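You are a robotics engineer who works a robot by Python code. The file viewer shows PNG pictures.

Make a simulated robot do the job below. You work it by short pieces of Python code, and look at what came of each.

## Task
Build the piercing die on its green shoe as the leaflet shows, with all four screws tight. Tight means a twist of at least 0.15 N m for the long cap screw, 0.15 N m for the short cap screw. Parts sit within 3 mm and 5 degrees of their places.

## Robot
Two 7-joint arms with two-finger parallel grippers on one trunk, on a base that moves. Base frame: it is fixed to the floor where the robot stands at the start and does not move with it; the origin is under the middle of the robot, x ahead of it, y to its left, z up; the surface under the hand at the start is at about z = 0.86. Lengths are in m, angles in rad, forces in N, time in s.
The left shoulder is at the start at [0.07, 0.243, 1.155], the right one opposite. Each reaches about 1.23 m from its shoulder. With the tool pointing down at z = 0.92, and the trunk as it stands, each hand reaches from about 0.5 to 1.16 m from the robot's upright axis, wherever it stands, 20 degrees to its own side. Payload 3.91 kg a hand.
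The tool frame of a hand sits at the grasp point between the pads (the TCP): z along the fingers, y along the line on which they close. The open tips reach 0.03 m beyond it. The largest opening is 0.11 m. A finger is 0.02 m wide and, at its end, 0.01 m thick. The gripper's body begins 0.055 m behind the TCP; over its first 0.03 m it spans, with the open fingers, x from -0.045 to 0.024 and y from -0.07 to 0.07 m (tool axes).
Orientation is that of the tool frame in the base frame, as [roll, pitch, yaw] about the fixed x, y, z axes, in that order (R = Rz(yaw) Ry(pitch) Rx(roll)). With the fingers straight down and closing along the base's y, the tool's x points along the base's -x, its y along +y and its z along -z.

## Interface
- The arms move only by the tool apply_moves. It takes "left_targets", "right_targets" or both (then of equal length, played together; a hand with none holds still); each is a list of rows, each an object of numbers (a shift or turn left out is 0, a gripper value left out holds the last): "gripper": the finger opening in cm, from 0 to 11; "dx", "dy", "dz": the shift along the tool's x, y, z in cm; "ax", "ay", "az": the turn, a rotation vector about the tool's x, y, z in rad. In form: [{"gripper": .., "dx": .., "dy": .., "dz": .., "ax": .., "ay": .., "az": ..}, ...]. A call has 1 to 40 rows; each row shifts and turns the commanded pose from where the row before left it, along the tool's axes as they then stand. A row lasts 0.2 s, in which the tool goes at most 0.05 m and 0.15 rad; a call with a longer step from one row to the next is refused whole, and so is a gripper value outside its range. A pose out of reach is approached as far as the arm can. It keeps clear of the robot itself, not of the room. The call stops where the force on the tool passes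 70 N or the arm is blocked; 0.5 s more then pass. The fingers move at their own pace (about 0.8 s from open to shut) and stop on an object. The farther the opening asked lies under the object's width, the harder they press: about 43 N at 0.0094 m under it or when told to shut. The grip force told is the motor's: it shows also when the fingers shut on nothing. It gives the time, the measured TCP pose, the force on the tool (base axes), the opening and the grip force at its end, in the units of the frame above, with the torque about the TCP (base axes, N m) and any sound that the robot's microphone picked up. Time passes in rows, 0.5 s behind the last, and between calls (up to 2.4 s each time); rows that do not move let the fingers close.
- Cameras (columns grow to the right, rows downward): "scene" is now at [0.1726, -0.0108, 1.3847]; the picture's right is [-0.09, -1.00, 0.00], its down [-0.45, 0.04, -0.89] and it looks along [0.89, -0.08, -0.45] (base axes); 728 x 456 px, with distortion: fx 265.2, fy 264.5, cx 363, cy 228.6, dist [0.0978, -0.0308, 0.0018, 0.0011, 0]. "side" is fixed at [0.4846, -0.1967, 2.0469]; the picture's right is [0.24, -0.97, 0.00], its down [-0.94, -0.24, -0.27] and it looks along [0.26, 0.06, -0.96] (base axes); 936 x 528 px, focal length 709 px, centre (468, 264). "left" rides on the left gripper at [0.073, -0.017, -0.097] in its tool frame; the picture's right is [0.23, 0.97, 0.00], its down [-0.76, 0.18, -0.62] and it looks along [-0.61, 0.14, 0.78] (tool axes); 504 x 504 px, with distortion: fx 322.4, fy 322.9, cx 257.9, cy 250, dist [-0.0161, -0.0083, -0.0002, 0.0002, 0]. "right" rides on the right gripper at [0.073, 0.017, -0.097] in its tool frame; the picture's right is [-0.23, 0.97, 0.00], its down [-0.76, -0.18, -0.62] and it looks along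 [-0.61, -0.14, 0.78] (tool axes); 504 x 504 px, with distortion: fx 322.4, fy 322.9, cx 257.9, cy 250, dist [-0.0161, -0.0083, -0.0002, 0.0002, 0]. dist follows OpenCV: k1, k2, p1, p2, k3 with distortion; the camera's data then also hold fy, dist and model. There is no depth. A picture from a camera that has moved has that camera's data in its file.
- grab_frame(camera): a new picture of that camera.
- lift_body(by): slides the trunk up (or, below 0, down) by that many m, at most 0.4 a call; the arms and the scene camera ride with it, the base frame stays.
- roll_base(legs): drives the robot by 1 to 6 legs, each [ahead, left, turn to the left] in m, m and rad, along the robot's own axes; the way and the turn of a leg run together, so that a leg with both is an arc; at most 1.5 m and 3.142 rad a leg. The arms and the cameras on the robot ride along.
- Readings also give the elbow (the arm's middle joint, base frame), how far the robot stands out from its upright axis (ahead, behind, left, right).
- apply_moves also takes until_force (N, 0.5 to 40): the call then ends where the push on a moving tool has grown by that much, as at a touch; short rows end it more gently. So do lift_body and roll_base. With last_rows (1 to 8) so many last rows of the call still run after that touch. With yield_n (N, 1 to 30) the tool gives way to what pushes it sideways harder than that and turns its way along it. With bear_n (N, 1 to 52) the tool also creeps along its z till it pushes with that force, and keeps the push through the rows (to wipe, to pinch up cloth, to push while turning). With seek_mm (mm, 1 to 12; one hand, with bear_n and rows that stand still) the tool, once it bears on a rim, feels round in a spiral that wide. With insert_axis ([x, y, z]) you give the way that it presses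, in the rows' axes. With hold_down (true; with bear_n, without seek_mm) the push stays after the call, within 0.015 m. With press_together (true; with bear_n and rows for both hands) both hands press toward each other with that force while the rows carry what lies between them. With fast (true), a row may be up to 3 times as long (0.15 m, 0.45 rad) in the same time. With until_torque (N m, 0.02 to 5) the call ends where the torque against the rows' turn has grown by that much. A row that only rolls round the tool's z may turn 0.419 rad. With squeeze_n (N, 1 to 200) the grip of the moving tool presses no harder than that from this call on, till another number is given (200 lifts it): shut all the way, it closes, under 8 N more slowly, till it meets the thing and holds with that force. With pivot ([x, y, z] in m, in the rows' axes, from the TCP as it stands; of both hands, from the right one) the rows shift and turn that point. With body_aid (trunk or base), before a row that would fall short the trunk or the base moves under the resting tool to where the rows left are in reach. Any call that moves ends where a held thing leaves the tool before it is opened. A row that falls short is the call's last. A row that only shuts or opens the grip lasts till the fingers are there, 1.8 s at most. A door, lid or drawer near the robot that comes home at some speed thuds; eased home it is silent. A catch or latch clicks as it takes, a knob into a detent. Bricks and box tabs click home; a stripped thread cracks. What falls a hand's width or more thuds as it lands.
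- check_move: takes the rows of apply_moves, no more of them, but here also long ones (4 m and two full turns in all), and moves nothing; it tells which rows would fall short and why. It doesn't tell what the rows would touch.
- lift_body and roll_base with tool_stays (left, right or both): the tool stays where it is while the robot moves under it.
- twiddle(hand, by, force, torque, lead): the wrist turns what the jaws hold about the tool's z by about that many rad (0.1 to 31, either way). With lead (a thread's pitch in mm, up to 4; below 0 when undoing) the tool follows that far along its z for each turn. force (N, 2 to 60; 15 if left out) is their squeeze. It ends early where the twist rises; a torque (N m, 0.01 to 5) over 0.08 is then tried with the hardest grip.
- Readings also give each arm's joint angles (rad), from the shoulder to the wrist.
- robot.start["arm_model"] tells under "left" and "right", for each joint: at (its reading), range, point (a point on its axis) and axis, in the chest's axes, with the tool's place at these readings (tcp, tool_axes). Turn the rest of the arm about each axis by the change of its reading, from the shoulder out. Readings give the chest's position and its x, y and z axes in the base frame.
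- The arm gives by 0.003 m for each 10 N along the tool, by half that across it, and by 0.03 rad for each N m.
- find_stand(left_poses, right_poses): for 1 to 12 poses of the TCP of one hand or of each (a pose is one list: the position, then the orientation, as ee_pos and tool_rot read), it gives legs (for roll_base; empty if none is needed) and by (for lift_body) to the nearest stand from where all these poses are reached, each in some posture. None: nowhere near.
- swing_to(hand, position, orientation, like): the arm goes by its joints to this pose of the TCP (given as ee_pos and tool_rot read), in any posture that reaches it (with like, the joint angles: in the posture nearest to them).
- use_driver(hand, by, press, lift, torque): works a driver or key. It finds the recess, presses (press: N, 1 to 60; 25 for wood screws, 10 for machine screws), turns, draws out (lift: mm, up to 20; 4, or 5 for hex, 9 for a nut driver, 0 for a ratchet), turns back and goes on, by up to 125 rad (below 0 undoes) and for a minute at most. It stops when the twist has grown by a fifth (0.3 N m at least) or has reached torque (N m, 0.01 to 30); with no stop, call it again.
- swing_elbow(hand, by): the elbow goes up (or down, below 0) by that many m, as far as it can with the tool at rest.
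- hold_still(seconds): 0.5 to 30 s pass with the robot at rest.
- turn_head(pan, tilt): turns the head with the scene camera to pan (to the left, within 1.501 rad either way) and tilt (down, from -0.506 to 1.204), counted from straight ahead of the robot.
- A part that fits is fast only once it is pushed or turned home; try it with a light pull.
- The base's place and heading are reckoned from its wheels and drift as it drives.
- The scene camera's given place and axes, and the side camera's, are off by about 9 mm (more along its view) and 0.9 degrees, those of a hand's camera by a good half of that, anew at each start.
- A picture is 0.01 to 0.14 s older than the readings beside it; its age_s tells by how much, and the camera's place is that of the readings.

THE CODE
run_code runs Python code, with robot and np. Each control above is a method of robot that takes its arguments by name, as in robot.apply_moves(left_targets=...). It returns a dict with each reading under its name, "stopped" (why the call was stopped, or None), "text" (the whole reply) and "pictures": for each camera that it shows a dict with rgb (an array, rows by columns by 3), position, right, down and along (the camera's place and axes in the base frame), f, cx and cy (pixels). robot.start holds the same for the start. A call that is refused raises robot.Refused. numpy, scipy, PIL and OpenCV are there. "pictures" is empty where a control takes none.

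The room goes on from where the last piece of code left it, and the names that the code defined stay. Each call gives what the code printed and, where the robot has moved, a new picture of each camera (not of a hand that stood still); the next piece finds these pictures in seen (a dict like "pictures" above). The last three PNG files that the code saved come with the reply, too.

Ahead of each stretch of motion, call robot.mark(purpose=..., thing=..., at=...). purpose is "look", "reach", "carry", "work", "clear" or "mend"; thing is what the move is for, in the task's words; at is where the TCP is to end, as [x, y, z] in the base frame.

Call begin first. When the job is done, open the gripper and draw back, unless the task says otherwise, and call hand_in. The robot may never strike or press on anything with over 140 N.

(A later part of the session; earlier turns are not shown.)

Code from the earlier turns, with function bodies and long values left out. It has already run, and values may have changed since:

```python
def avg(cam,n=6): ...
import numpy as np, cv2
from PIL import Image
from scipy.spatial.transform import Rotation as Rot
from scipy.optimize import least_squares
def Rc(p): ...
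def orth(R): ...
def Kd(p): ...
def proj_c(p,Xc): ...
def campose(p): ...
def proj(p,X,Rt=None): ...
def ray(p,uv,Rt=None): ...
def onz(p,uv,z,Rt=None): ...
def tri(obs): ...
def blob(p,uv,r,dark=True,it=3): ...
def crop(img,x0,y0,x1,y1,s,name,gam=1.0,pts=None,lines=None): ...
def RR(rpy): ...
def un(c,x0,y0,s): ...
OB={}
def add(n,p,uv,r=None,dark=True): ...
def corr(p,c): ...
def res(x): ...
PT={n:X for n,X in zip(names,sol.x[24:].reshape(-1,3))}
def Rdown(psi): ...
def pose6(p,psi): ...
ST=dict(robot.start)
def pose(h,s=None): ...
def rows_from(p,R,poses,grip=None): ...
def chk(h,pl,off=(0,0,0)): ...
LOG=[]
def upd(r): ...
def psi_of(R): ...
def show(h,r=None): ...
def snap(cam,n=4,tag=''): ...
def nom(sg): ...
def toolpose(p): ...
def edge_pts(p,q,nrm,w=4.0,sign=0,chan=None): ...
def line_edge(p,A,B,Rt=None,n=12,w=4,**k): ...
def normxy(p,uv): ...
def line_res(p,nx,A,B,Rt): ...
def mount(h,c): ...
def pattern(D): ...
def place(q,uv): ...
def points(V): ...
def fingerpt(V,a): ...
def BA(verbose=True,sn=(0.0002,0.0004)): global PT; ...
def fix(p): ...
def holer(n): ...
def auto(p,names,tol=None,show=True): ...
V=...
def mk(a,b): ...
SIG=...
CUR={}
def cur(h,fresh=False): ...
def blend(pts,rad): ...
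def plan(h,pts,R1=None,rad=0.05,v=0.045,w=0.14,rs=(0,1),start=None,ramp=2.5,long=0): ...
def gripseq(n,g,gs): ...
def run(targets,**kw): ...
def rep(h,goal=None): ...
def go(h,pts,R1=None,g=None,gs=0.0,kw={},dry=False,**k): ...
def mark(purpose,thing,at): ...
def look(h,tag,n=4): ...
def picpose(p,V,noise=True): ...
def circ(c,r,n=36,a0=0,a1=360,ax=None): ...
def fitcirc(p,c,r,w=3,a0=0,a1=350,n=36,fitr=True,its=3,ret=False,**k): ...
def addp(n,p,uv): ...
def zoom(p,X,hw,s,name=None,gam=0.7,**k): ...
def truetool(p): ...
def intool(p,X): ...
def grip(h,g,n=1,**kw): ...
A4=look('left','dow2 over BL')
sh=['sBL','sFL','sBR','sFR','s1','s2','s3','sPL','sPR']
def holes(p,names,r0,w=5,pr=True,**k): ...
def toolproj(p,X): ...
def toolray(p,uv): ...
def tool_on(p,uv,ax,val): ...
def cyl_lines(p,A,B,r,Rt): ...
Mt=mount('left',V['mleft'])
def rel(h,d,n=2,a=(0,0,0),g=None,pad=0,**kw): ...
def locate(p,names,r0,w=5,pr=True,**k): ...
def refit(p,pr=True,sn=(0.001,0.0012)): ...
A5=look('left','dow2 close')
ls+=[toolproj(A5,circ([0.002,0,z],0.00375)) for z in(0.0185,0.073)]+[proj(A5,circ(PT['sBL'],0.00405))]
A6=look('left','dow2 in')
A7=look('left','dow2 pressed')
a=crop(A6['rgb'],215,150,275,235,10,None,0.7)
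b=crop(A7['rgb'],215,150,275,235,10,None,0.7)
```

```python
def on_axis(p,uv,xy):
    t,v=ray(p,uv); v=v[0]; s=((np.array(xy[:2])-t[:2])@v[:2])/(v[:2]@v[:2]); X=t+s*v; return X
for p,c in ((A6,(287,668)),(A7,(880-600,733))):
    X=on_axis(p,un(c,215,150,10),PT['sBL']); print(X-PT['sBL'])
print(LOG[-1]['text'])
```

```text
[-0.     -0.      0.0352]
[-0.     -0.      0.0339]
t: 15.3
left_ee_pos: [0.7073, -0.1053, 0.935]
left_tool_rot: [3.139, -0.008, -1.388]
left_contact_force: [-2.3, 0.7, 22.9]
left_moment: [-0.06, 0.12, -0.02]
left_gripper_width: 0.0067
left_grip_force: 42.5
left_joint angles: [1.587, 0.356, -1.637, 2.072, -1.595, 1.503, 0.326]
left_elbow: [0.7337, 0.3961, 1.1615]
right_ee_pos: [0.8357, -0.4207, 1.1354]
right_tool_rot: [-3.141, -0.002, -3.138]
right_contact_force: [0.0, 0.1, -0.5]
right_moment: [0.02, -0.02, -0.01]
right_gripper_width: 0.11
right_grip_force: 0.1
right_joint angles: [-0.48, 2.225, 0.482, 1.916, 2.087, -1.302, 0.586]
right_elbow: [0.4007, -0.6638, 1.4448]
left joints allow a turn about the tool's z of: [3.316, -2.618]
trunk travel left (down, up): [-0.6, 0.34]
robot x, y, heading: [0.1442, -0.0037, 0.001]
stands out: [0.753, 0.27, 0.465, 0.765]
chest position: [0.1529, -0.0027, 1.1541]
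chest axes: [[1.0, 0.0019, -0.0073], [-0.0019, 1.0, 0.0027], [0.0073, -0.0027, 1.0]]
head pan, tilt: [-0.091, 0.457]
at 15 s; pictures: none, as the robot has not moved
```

```python
lib7=r'''
CMD={}
def cur(h,fresh=False):
    if fresh or h not in CUR:
        p=dict(robot.grab_frame(camera=h)['pictures'][h]); p['cam']=h; CUR[h]=toolpose(p)
    if h not in CMD: CMD[h]=CUR[h]
    return CMD[h]
def integ(P,rows):
    p,R=P
    for w in rows:
        p=p+R@np.array([w.get(k,0) for k in('dx','dy','dz')])/100; R=R@Rot.from_rotvec([w.get(k,0) for k in('ax','ay','az')]).as_matrix()
    return p,R
def meas(h):
    t,R=CUR[h]
    return (t+R@V['oright'] if h=='right' else t),R
def after(r,hs,exp=None,free=True):
    for h in hs:
        if h in r['pictures']:
            p=dict(r['pictures'][h]); p['cam']=h; CUR[h]=toolpose(p)
        else: cur(h,True)
        pm,Rm=meas(h); F=np.linalg.norm(r[h+'_contact_force'])
        if exp is None: CMD[h]=(pm,Rm); continue
        p,R=exp[h]; dist=np.linalg.norm(p-CMD[h][0])
        if r['stopped'] or not free:
            z=R[:,2]; d=pm-p
            p=p+z*(d@z) if np.linalg.norm(d-z*(d@z))<0.0025 and free else pm
            if np.linalg.norm(Rot.from_matrix(Rm@R.T).as_rotvec())>0.015: R=Rm
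        elif F<3:
            if np.linalg.norm(pm-p)>0.004: print('  !! off by',np.round((pm-p)*1000,1)); p=pm
            else: p=p+(pm-p)*(0.1 if dist<0.05 else 0.4)
            R=Rot.from_rotvec(Rot.from_matrix(Rm@R.T).as_rotvec()*0.35).as_matrix()@R
        CMD[h]=(p,R)
    std={'t','trunk travel left (down, up)','robot x, y, heading','stands out','chest position','chest axes','head pan, tilt'}
    ex=[l for l in r['text'].split('\n') if l.split(':')[0] not in std and 'joints allow a turn' not in l and not any(l.startswith(a+b) for a in('left_','right_') for b in('ee_pos','tool_rot','contact_force','moment','gripper_width','grip_force','joint angles','elbow'))]
    if ex: print('  >>',' | '.join(ex))
def run(targets,**kw):
    targets={h:[{k:float(v) for k,v in w.items()} for w in rows] for h,rows in targets.items()}
    exp={h:integ(cur(h),rows) for h,rows in targets.items()}
    r=upd(robot.apply_moves(**{h+'_targets':rows for h,rows in targets.items()},**kw))
    after(r,list(targets),exp,free=not any(k in kw for k in('bear_n','yield_n','seek_mm')))
    for h in targets: rep(h,exp[h][0])
    return r
def rep(h,goal=None):
    p,R=meas(h); s=ST
    print(f"{h} t={s['t']} p={np.round(p*1000,1)} psi={psi_of(R):.2f} tilt={np.round(R[:2,2]*1000,1)}"+(f" err={np.round((p-goal)*1000,1)}" if goal is not None else '')+f" F={s[h+'_contact_force']} M={s[h+'_moment']} w={s[h+'_gripper_width']} g={s[h+'_grip_force']} q={np.round(s[h+'_joint angles'],2).tolist()}")
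def mkrows(h,pts,R1=None,g=None,gs=0.0,pre=[],**k):
    st=integ(cur(h),pre); ps=plan(h,pts,R1,start=st,**k); return list(pre)+rows_from(st[0],st[1],ps,gripseq(len(ps),g,gs))
def go(h,pts,R1=None,kw={},dry=False,post=[],**k):
    rows=mkrows(h,pts,R1,**k)+list(post)
    if dry: print(len(rows),robot.check_move(**{h+'_targets':rows})['text']); return rows
    return run({h:rows},**kw)
def rel(h,d,n=2,a=(0,0,0),g=None,post=[],pre=[],**kw):
    rows=[dict(dx=d[0]*100/n,dy=d[1]*100/n,dz=d[2]*100/n,ax=a[0]/n,ay=a[1]/n,az=a[2]/n) for i in range(n)]
    if g is not None: rows[0]=dict(rows[0],gripper=g)
    return run({h:list(pre)+rows+list(post)},**kw)
def grip(h,g,n=1,**kw): return run({h:[{'gripper':g}]*n},**kw)
def setcmd(p):
    t,R=truetool(p); h=p['cam']; print('cmd fix',np.round((t-CMD[h][0])*1000,2)); CMD[h]=(t,CMD[h][1])
def truetool(p):
    Rw,tw=picpose(p,V); Rm,tm=mount(p['cam'],V['m'+p['cam']]); R=Rw@Rm.T; return tw-R@tm,R
'''
open('lib7.py','w').write(lib7); exec(lib7)
Rav=Rot.from_matrix([A4['tool'][1],A5['tool'][1],A6['tool'][1]]).mean().as_matrix()
CMD['left']=(truetool(A6)[0]+[0,0,-0.0125],Rav)
PSI=np.degrees(V['part_s'][3])%360; U=np.array([np.cos(np.radians(PSI)),np.sin(np.radians(PSI)),0]); Vv=np.array([-U[1],U[0],0]); Z=np.array([0,0,1.])
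p0=CMD['left'][0]
mark('clear','dowel pin',p0+0.007*Z)
run({'left':[{'dz':-0.7},{'gripper':2.2}]})
p0=CMD['left'][0]; tg=np.r_[PT['dow1'][:2],PT['dow1'][2]+0.0195]
mark('reach','second dowel pin',tg)
go('left',[np.r_[p0[:2],0.99],np.r_[tg[:2],0.995],tg],PSI,rad=0.035,v=0.04,ramp=3)
A8=look('left','at dow1')
a=crop(A8['rgb'],120,20,380,360,4,'a.png',0.8,pts=np.vstack([proj(A8,np.array([PT[n] for n in ['dow1','ls1']])),toolproj(A8,[0,0,0.0195])]))
```

```text
left t=16.3 p=[ 707.6 -104.   932.5] psi=280.47 tilt=[-2.1 -4.8] err=[-0.7  1.6 -0.8] F=[0.3, -0.4, 0.4] M=[-0.01, -0.03, 0.02] w=0.0222 g=0.0 q=[1.59, 0.36, -1.64, 2.08, -1.6, 1.5, 0.33]
left t=18.9 p=[897.8  32.7 937.7] psi=280.45 tilt=[3.  3.9] err=[-2.5 -1.1  1.7] F=[0.2, 0.4, 0.5] M=[-0.04, -0.03, 0.0] w=0.0222 g=0.1 q=[1.59, 0.56, -1.63, 1.8, -1.58, 1.51, -0.14]
at 19 s; pictures: scene, left, side, a.png
```

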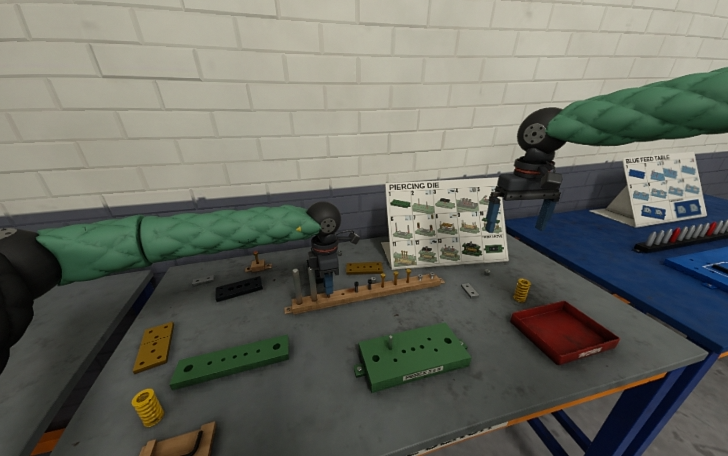

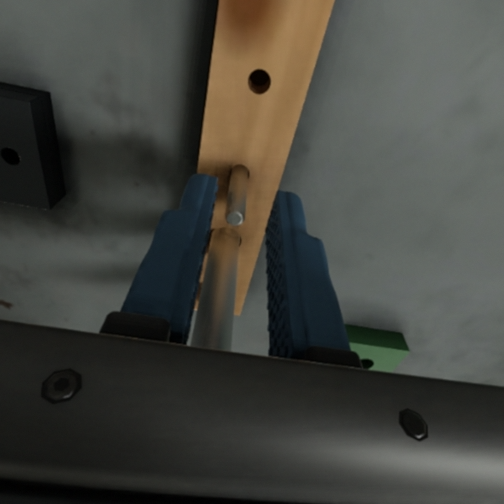

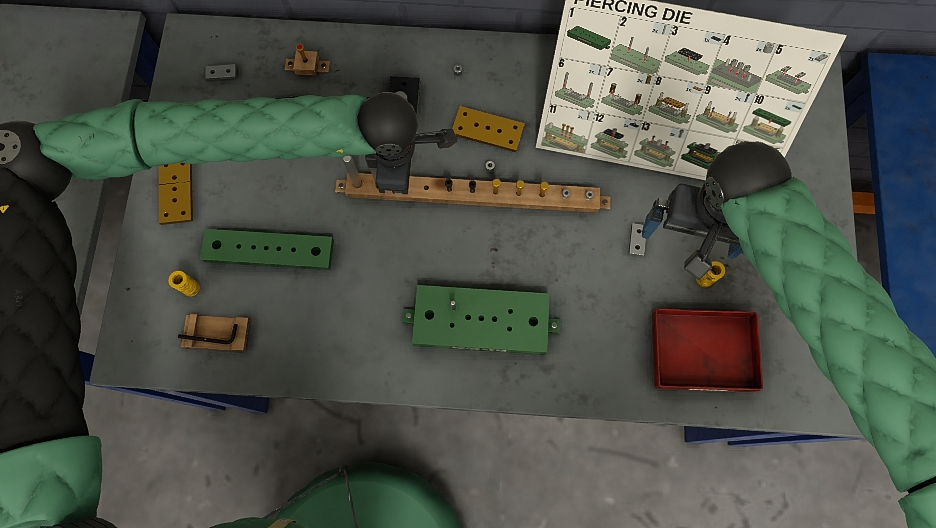

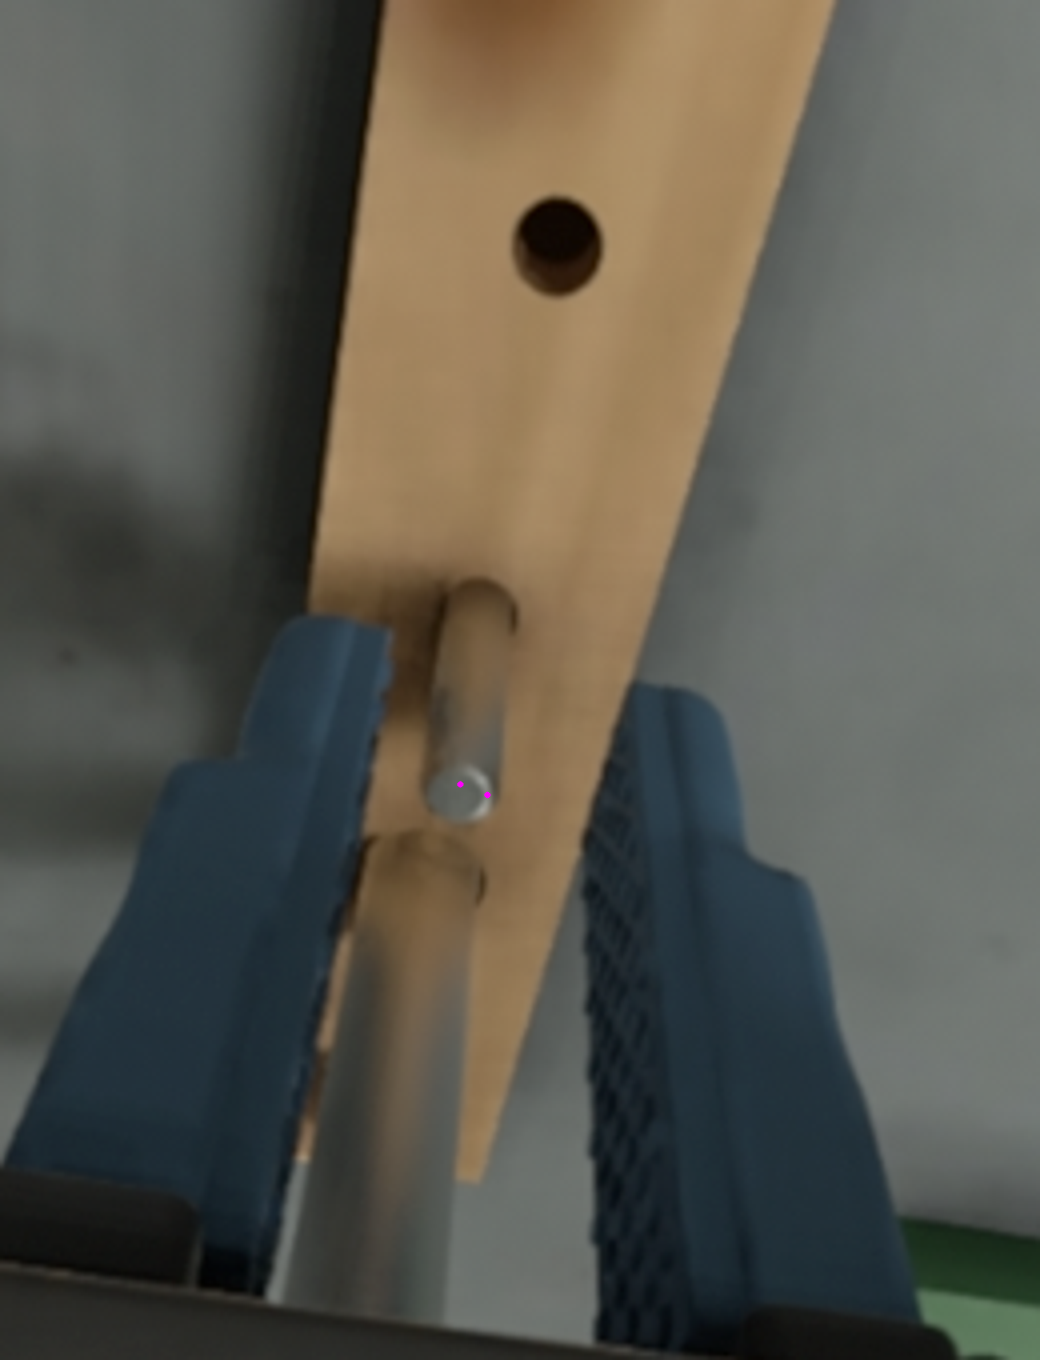

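```python
addp('dow1',A8,un((461,793),120,20,4)); auto(A8,['kF'],tol=8); refit(A8); setcmd(A8)
d=intool(A8,PT['dow1']); print('dowel in tool',d)
c,r,e=fitcirc(A8,onz(A8,un((558,246),120,20,4),0.881),0.0042); print('rack hole',c,r,e)
mark('reach','second dowel pin',PT['dow1']+0.02*Z)
rel('left',[d[0],d[1],d[2]-0.0195],2,post=[{'dz':0},{'gripper':0}])
A9=look('left','held dow1')
p0=CMD['left'][0]; tg=PT['sFR']+(0.0755+0.010)*Z
mark('carry','second dowel pin',tg)
go('left',[p0+[0,0,0.062],np.r_[tg[:2]+0.015*Vv[:2],1.0],tg],PSI,rad=0.03,v=0.04,ramp=3)
A10=look('left','dow1 over FR')
crop(A10['rgb'],100,0,440,340,4,'a.png',0.7,pts=proj(A10,np.array([PT[n] for n in sh])))
crop(A9['rgb'],160,100,340,340,4,'b.png',0.7);
```

```text
pic 16 shift [ 0.37 -0.61 -0.45 -0.13 -0.07 -0.02] res {'dow1': [-0.0, -0.1]}
cmd fix [-1.15 -1.26  0.59]
dowel in tool [-0.0012 -0.0024  0.0208]
rack hole [ 0.9082 -0.0074  0.881 ] 0.004425177725843202 0.017018218524937373
  >> left_mean force: [-0.06, -0.04, 0.03] | right_mean force: [-0.29, -0.11, 0.09]
left t=20.1 p=[900.4  36.2 933.6] psi=280.42 tilt=[2.2 1.6] err=[ 0.1  2.5 -2.3] F=[-0.5, -0.6, 0.4] M=[0.02, 0.0, 0.01] w=0.0063 g=43.1 q=[1.59, 0.56, -1.63, 1.8, -1.58, 1.51, -0.15]
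left t=23.2 p=[ 696.8 -204.1  969.7] psi=280.46 tilt=[ 2.4 -2.5] err=[ 0.8  3.3 -1.6] F=[0.1, 0.6, 0.4] M=[0.03, -0.01, 0.0] w=0.0063 g=42.7 q=[1.63, 0.17, -1.6, 1.95, -1.54, 1.53, 0.39]
at 23 s; pictures: scene, left, side, a.png, b.png
```

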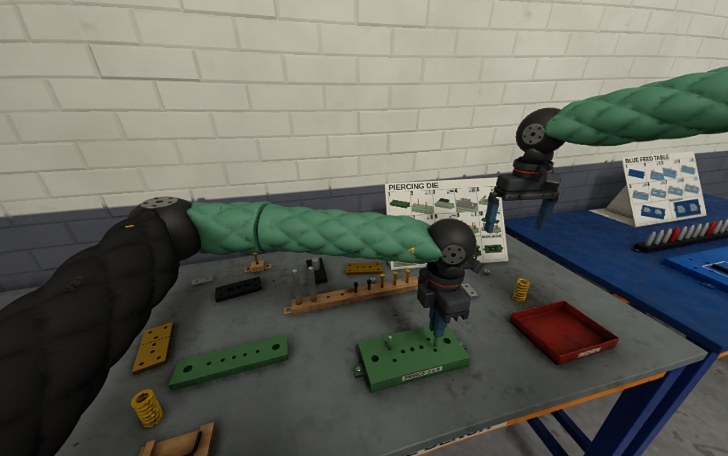

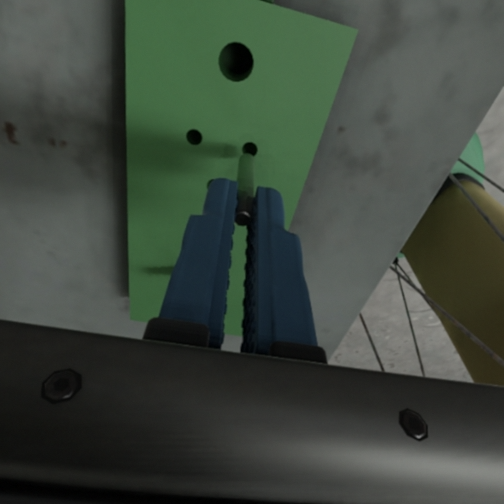

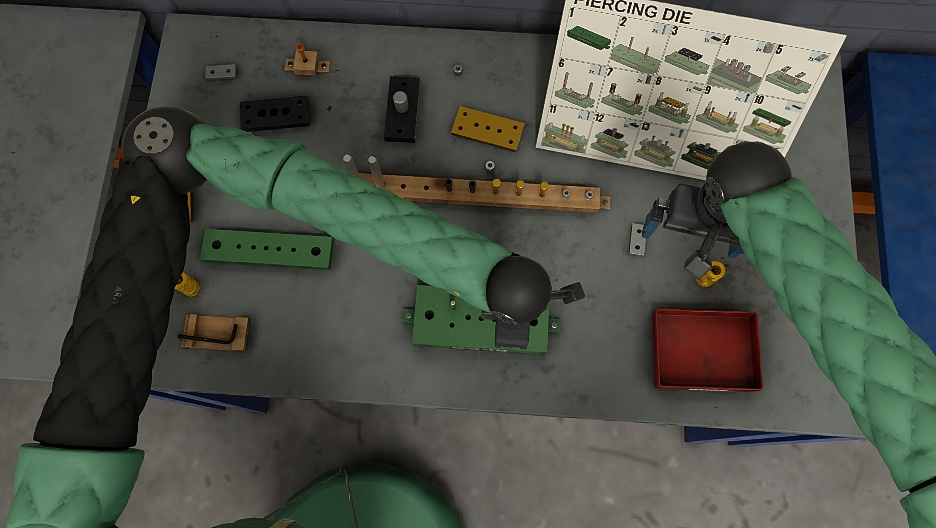

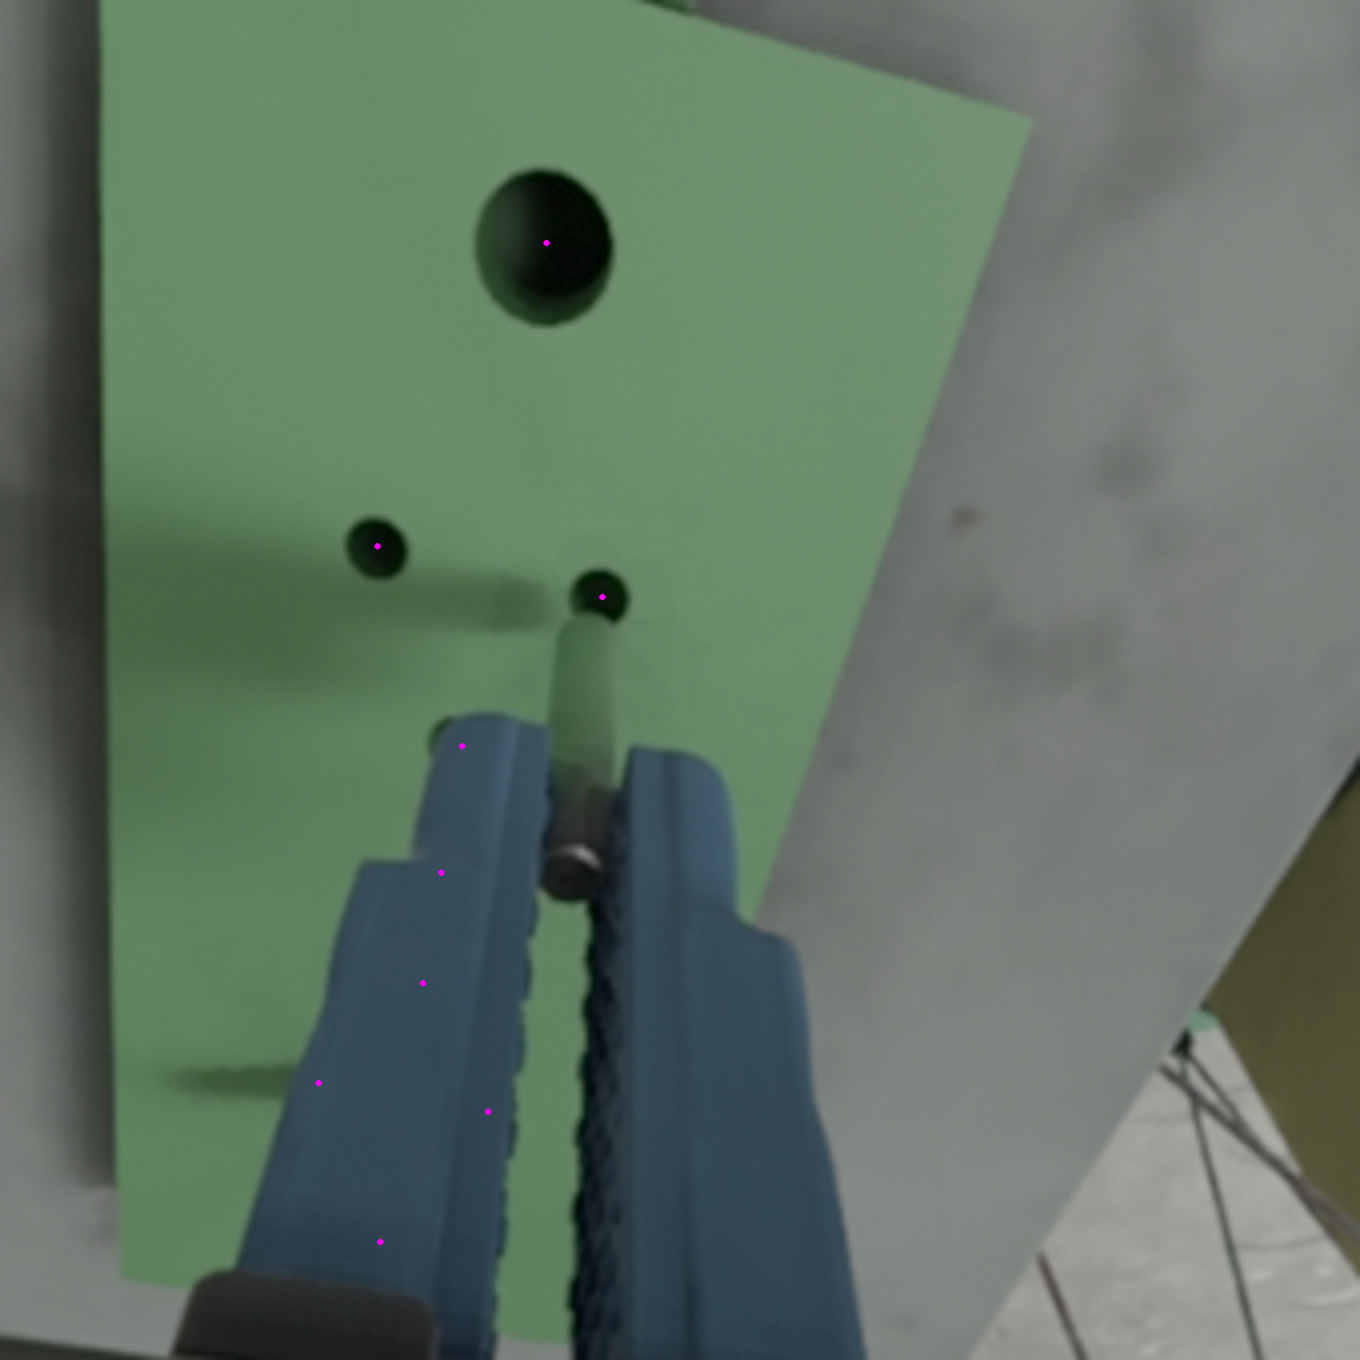

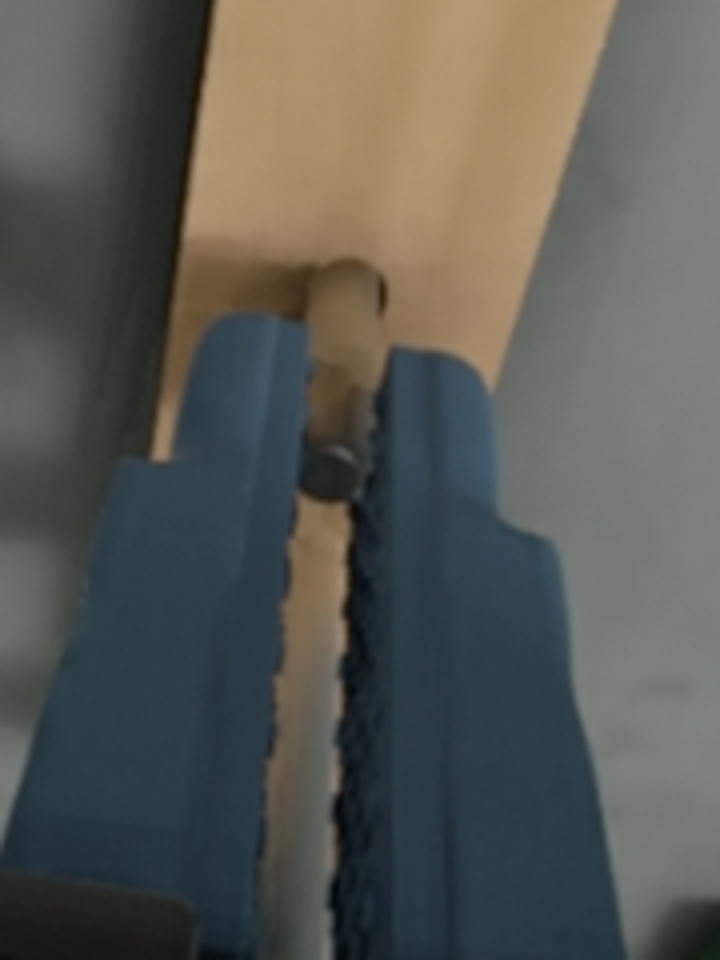

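```python
holes(A10,['sBR'],0.004,sign=1); holes(A10,['sPR'],0.008,sign=1); holes(A10,['sFR'],0.004,w=2.5,a0=PSI-110,a1=PSI+110,sign=1)
BA(0,sn=(0.001,0.0012)); refit(A10); print(V['mleft'],V['part_s'])
Mt=mount('left',V['mleft'])
print('hole in tool',intool(A10,PT['sFR']))
def tool_pic(p): return dict(p,Rt=mount(p['cam'],V['m'+p['cam']]))
ims=[]
for p,x,z,hn in((A4,0.002,0.0175,'sBL'),(A10,0.0003,0.0183,'sFR')):
    tp=tool_pic(p)
    c,r,e=fitcirc(tp,[x,0,z+0.0555],0.00375,w=2,a0=-35,a1=35,fitr=False,n=10); print('tip',c,e)
    c,r,e=fitcirc(tp,[x,0,z+0.001],0.0035,w=2,a0=130,a1=230,fitr=False,n=10); print('top',c,e)
    ls=[toolproj(p,np.array(l)) for l in cyl_lines(p,[x,0,z],[x,0,z+0.0555],0.00375,Mt)]
    ls+=[toolproj(p,circ([x,0,zz],0.00375)) for zz in(z+0.001,z+0.0555)]+[proj(p,circ(PT[hn],0.00405))]
    ims.append(crop(p['rgb'],215,130,275,235,12,None,0.7,lines=ls))
Image.fromarray(np.hstack(ims)).save('a.png')
```

```text
sBR off [-0.05  0.38  0.  ] dia 8.03 rms 0.02
sPR off [-0.02  0.79  0.  ] dia 15.87 rms 0.02
sFR off [0.25 0.41 0.  ] dia 7.93 rms 0.02
pic 18 shift [ 0.01 -0.53  0.61 -0.06  0.03 -0.01] res {'sPR': [-0.0, -0.1], 'sBR': [-0.0, -0.0], 'sFR': [0.0, 0.1]}
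[ 0.0064 -0.0014  0.0149  0.0024 -0.0013  0.0026] [ 0.7022 -0.1571  0.8849 -1.3912]
hole in tool [0.0019 0.0014 0.0854]
tip [0.002  0.0006 0.073 ] 0.03313923814519175
top [0.002  0.0002 0.0185] 0.030694367785109
tip [0.0006 0.0005 0.0738] 0.014596282680619532
top [0.0004 0.0004 0.0193] 0.06705929452939646
at 23 s; pictures: a.png
```

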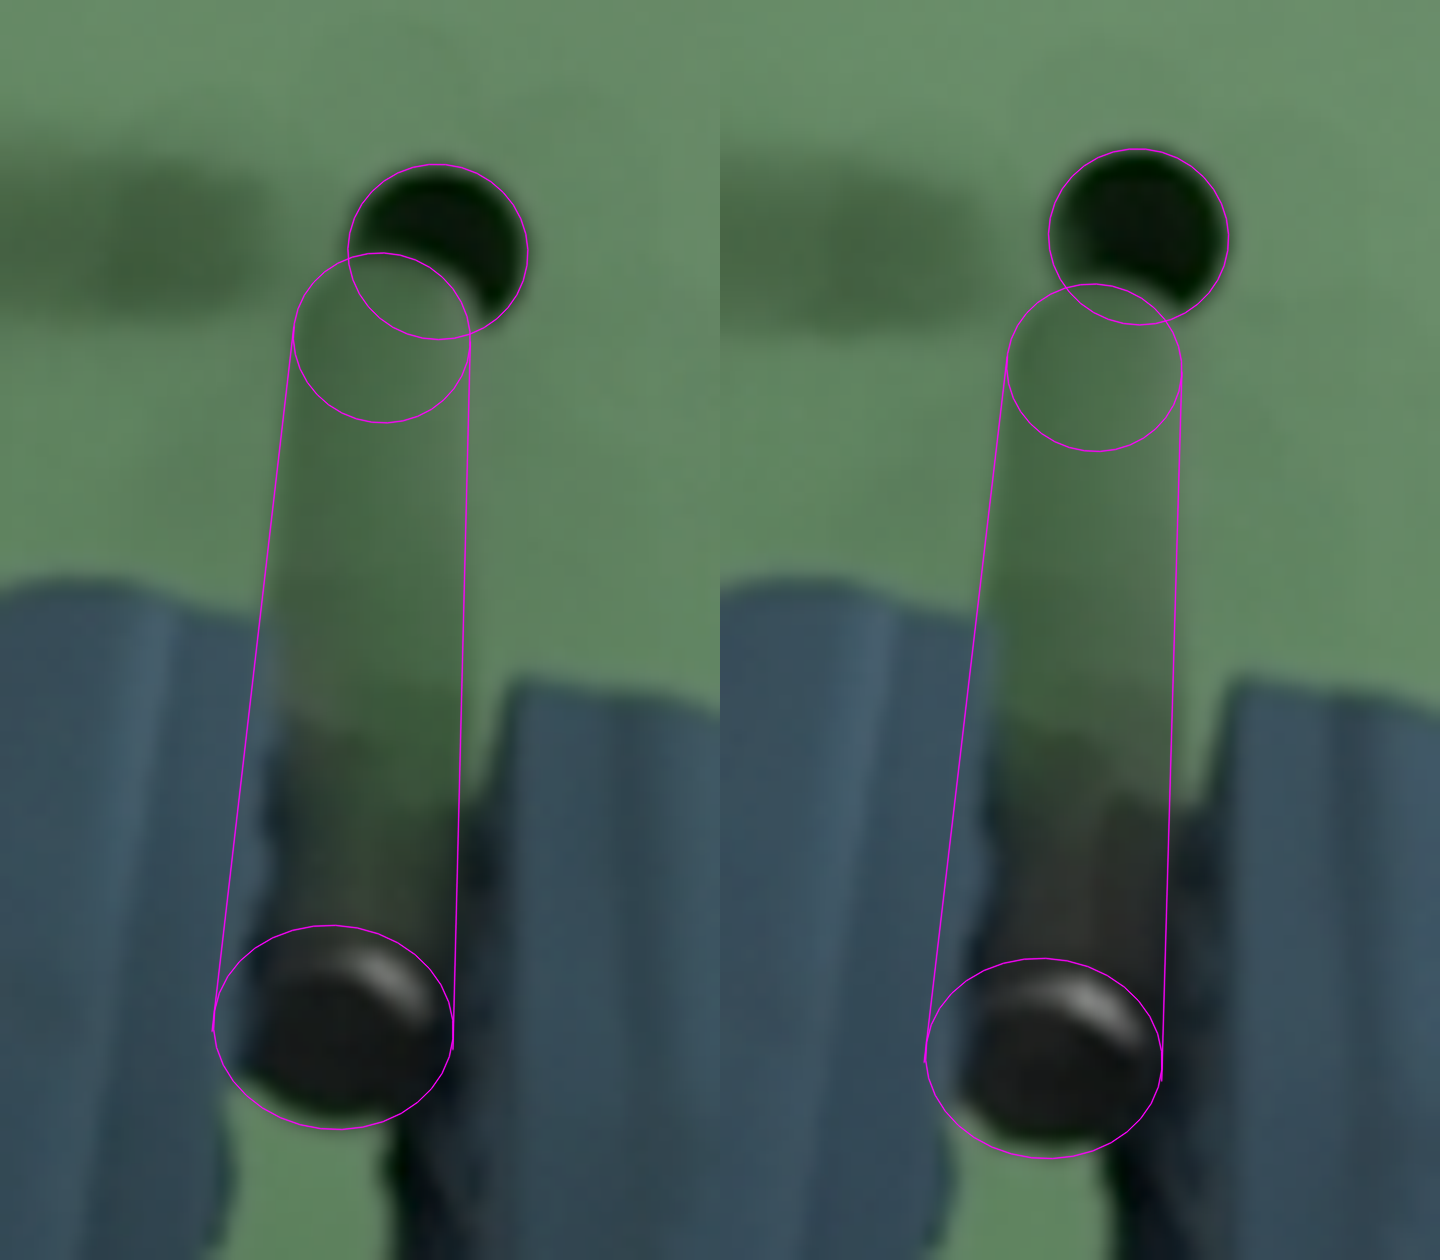

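```python
setcmd(A10)
mark('work','second dowel pin',PT['sFR']+0.054*Z)
r=rel('left',[0,0,0.034],7,pre=[dict(dx=0.13,dy=0.11,dz=0.4),dict(dz=0.3)],until_force=14)
A11=look('left','dow1 in'); holes(A11,['sBR'],0.004,sign=1,pr=False); locate(A11,['sPR'],0.008,sign=1); print('hole in tool',intool(A11,PT['sFR']))
crop(A11['rgb'],170,90,350,270,6,'a.png',0.7);
```

```text
cmd fix [ 0.48  1.46 -0.34]
  >> stopped in row 9 (left hand): the force on the tool changed by as much as was asked; the commanded pose now lies on the row's line, as far along as the tool got
left t=25.6 p=[ 695.3 -206.4  938.7] psi=280.50 tilt=[ 0.7 -3.2] err=[-0.7 -0.2  9.4] F=[0.5, 0.1, 1.6] M=[0.0, -0.03, 0.01] w=0.0063 g=42.9 q=[1.6, 0.16, -1.63, 1.95, -1.58, 1.5, 0.4]
pic 19 shift [ 0.74 -0.22 -0.37 -0.1  -0.14 -0.15] res {'sPR': [0.0, 0.0], 'sBR': [-0.0, -0.1]}
hole in tool [0.0002 0.0001 0.0534]
at 26 s; pictures: scene, left, side, a.png
```

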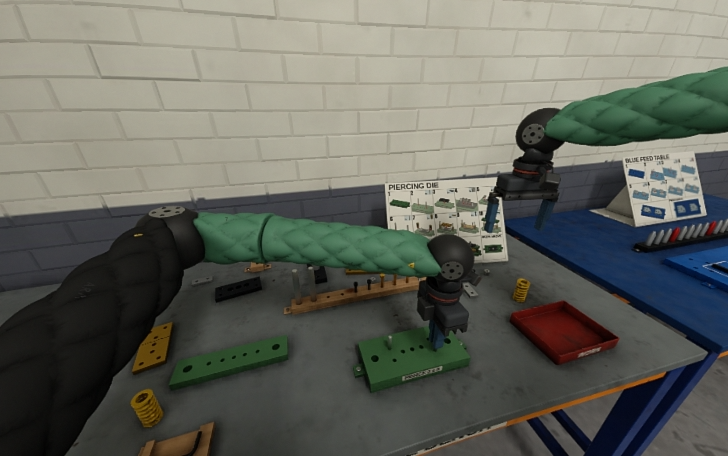

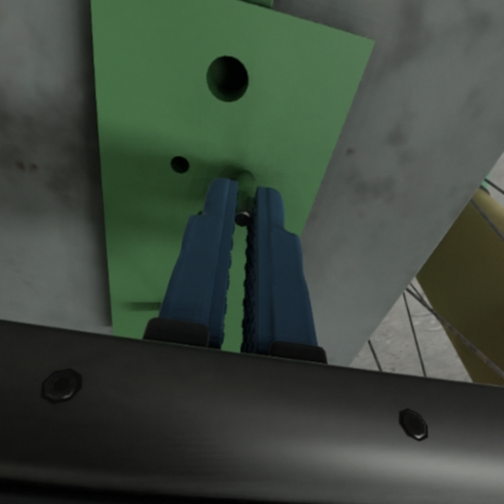

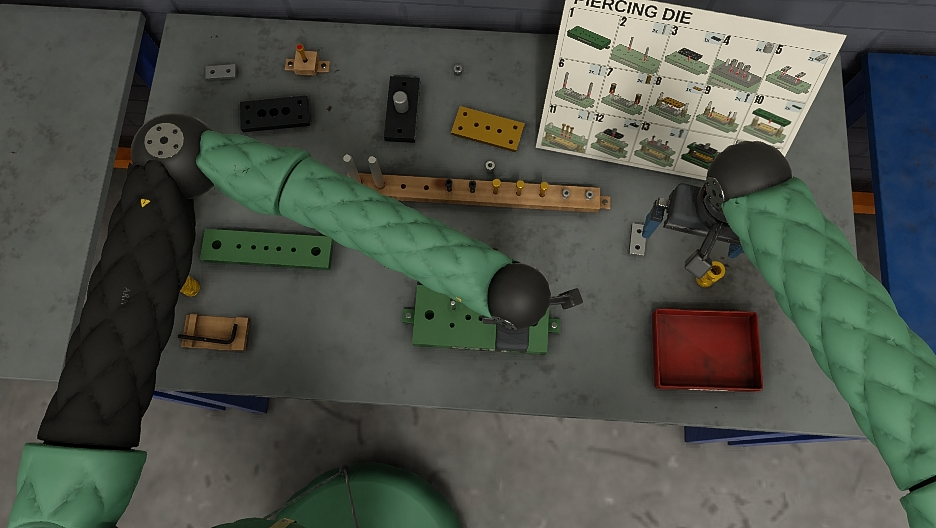

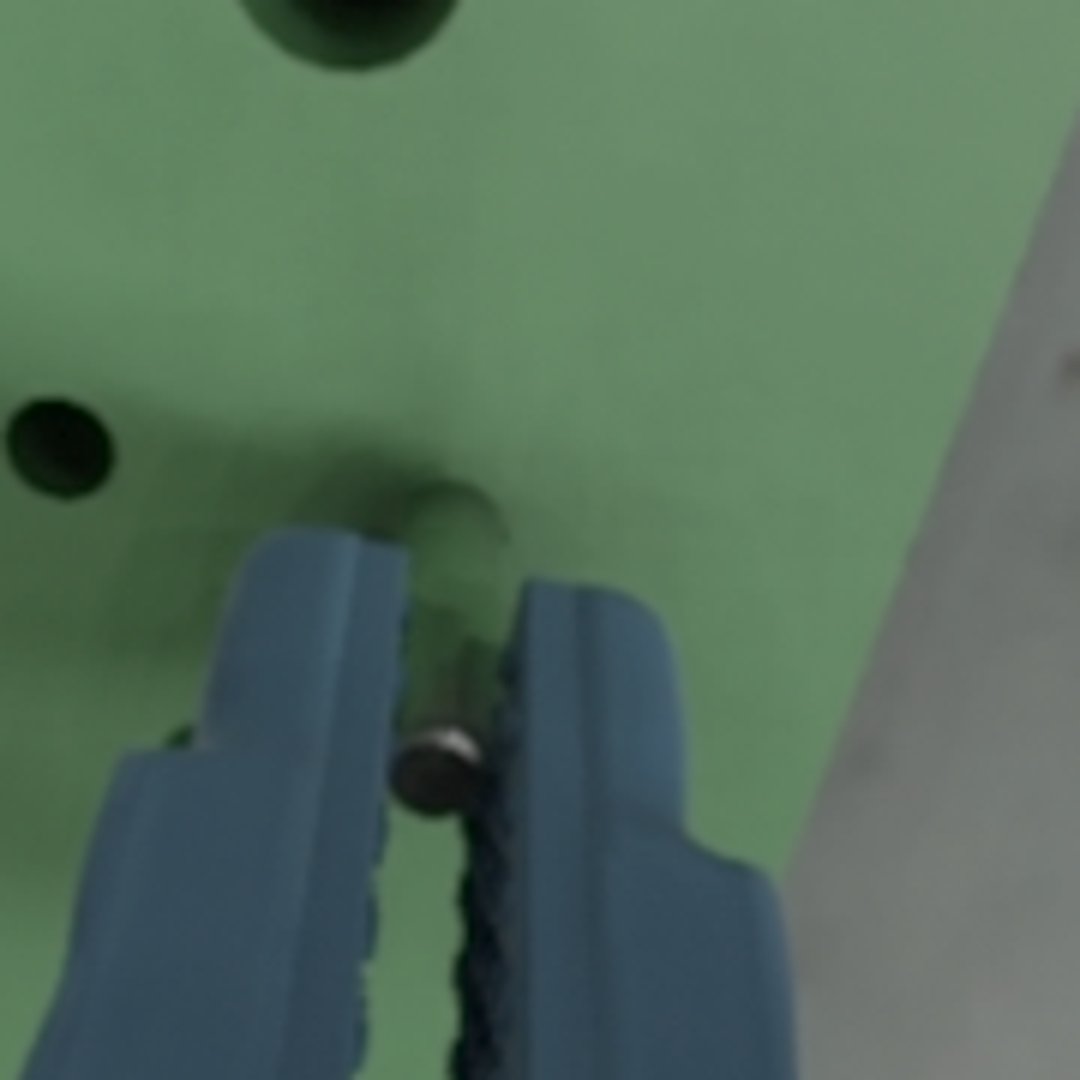

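```python
setcmd(A11)
mark('clear','second dowel pin',CMD['left'][0])
grip('left',2.4)
p0=CMD['left'][0]; q=V['part_d']; tg=np.r_[q[:2],0.935]
mark('reach','die plate',tg)
go('left',[np.r_[p0[:2],1.01],[0.84,0.14,1.045],np.r_[tg[:2],1.0],tg],np.degrees(q[3])%360,rad=[0.045,0.1,0.05],v=0.047,ramp=3,g=7.2,gs=0.35)
B1=look('left','pre die')
dn=['dBL','dFL','dBR','dFR','d1','d2','d3']
crop(B1['rgb'],60,0,460,360,3.5,'a.png',0.55,pts=proj(B1,np.array([PT[n] for n in dn+['gLl','gLr']])));
```

```text
cmd fix [ 0.06 -0.48 -0.38]
  >> left_mean force: [0.25, -0.1, 0.78] | right_mean force: [0.06, -0.11, 0.05]
left t=26.5 p=[ 695.3 -207.   938.4] psi=280.50 tilt=[ 1.9 -3.7] err=[-0.7 -0.3  0.1] F=[-1.0, -0.4, -0.5] M=[0.01, 0.02, -0.02] w=0.0246 g=0.1 q=[1.6, 0.16, -1.63, 1.95, -1.58, 1.5, 0.4]
left t=30.8 p=[988.3 306.3 933.6] psi=290.06 tilt=[-2.1 -3.5] err=[ 2.  -0.2 -1.4] F=[-0.3, -0.1, -0.5] M=[0.01, 0.02, -0.01] w=0.0721 g=0.0 q=[1.57, 0.86, -1.61, 1.63, -1.57, 1.53, -0.45]
at 31 s; pictures: scene, left, side, a.png
```

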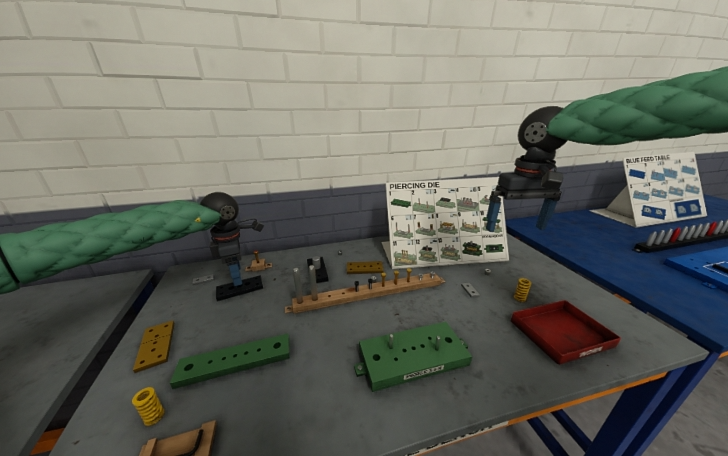

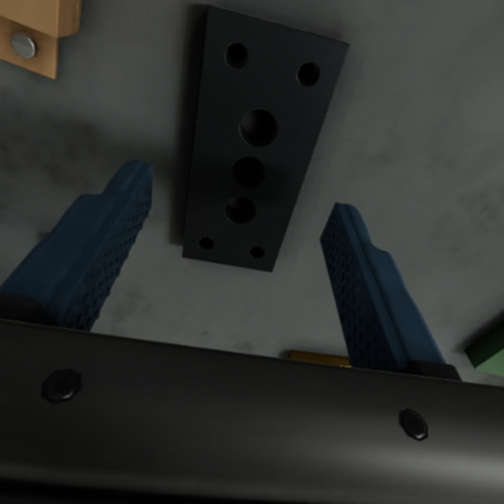

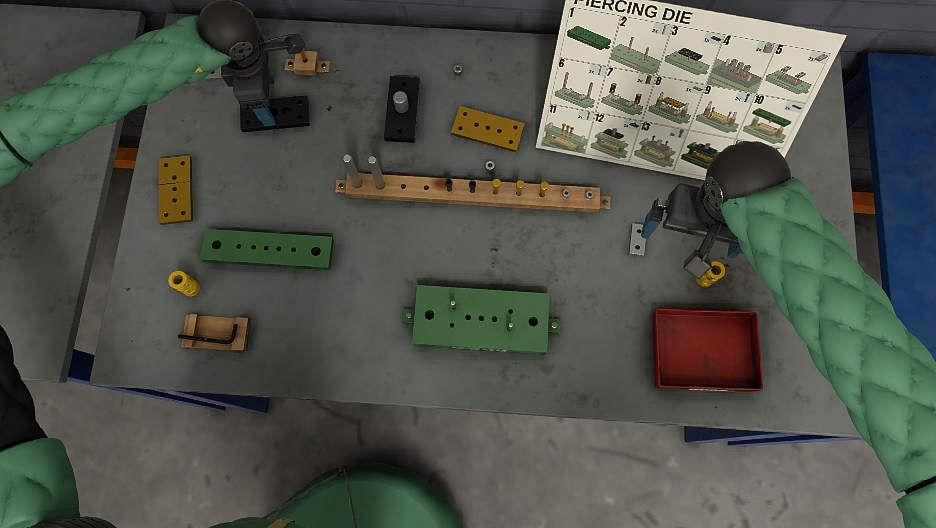

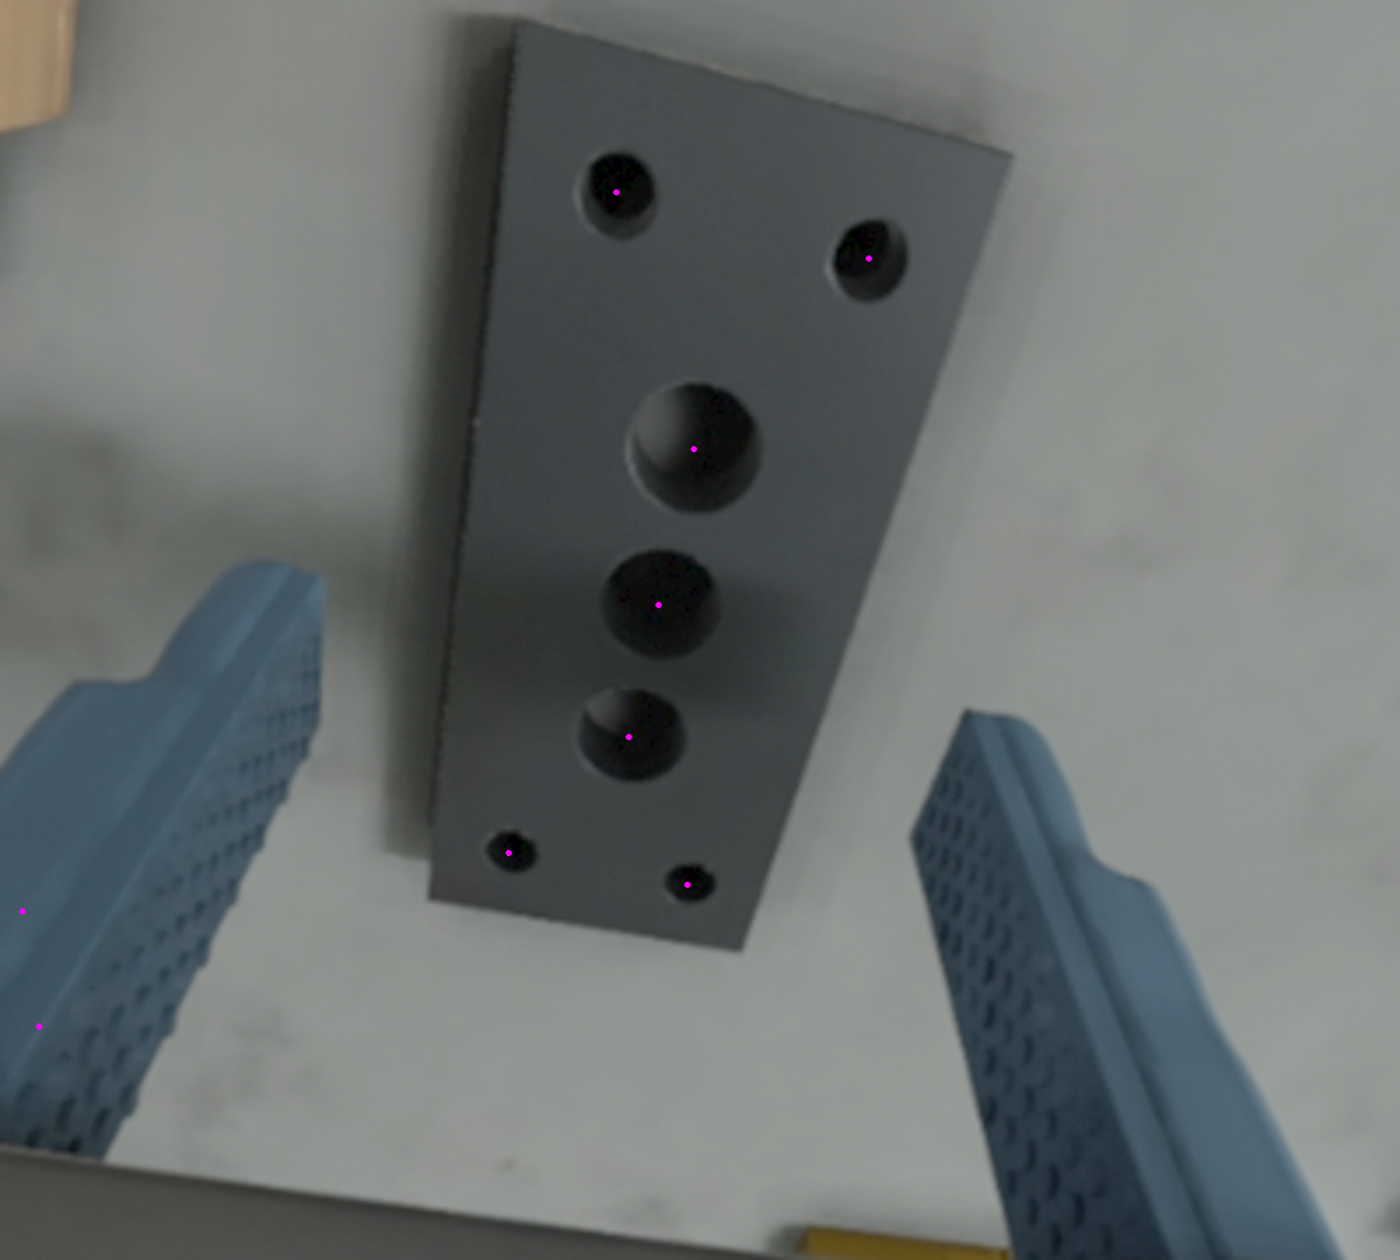

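```python
e1=holes(B1,['dBL','dFL','dBR','dFR'],0.0045,w=3); e2=holes(B1,['d1','d2','d3'],0.008,w=3)
for n in dn: SIG[n]=0.4
BA(0,sn=(0.001,0.0012)); refit(B1); setcmd(B1); print(V['mleft'],V['part_d'],np.degrees(V['part_d'][3])%360)
def fitrect(p,q,hl,hw,sides='LRFB',w=4,frac=0.85,its=2,show=None,free=(0,1,3),dims=True,segs=None,sign=0):
    """top face rectangle at height q[2] -> q, half length, half width"""
    q=np.array(q,float); x=np.r_[q,hl,hw]
    def seg(x,s,a=-frac,b=frac):
        l,w_=x[4],x[5]
        return {'L':((-l,a*w_),(-l,b*w_)),'R':((l,a*w_),(l,b*w_)),'F':((a*l,-w_),(b*l,-w_)),'B':((a*l,w_),(b*l,w_))}[s]
    segs=segs or [(s,-frac,frac) for s in sides]; idx=list(free)+([4,5] if dims else [])
    for it in range(its):
        E=[]
        for s,a,b in segs:
            A,B=[place(x,u) for u in seg(x,s,a,b)]; e,st=line_edge(p,A,B,n=14,w=w if it==0 else 2.2)
            if len(e): E.append((s,e,normxy(p,e)))
        def f(y):
            x2=x.copy(); x2[idx]=y
            return np.r_[np.concatenate([line_res(p,nx,*[place(x2,u) for u in seg(x2,s)],campose(p)) for s,e,nx in E]),(y-x[idx])/0.02]
        so=least_squares(f,x[idx],loss='cauchy',f_scale=0.4,x_scale=1e-3); x[idx]=so.x
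    return x,float(np.median(np.abs(so.fun))),np.vstack([e for s,e,nx in E])
x,e,ep=fitrect(B1,V['part_d'],0.06,0.025); print('rect',x,e)
print('centre in tool',intool(B1,V['part_d'][:3]),'psi tool',psi_of(truetool(B1)[1]))
crop(B1['rgb'],140,0,380,290,4,'a.png',0.55,pts=np.vstack([ep,e1,e2]));
```

```text
dBL off [-0.47 -0.42  0.  ] dia 8.23 rms 0.11
dFL off [-0.31 -0.49  0.  ] dia 8.38 rms 0.12
dBR off [-0.55  0.14  0.  ] dia 8.66 rms 0.08
dFR off [-0.39  0.1   0.  ] dia 8.77 rms 0.06
d1 off [-0.51 -0.32  0.  ] dia 16.31 rms 0.14
d2 off [-0.39 -0.11  0.  ] dia 16.50 rms 0.07
d3 off [-0.5  -0.06  0.  ] dia 16.51 rms 0.09
pic 20 shift [ 0.47 -0.    0.47  0.1  -0.03 -0.15] res {'dBL': [0.1, 0.0], 'dFL': [-0.0, 0.1], 'dBR': [0.1, -0.1], 'dFR': [-0.0, 0.0], 'd1': [-0.2, -0.0], 'd2': [0.2, -0.0], 'd3': [-0.1, -0.0]}
cmd fix [ 1.68 -0.12 -0.38]
[ 0.0064 -0.0014  0.0148  0.0025 -0.0011  0.0026] [ 0.9862  0.3067  0.8703 -1.2196] 290.12481286341455
rect [ 0.9855  0.3063  0.8703 -1.2189  0.0615  0.0266] 0.11861143264009298
centre in tool [-0.0014  0.0021  0.0637] psi tool 290.05504265599706
at 31 s; pictures: a.png
```

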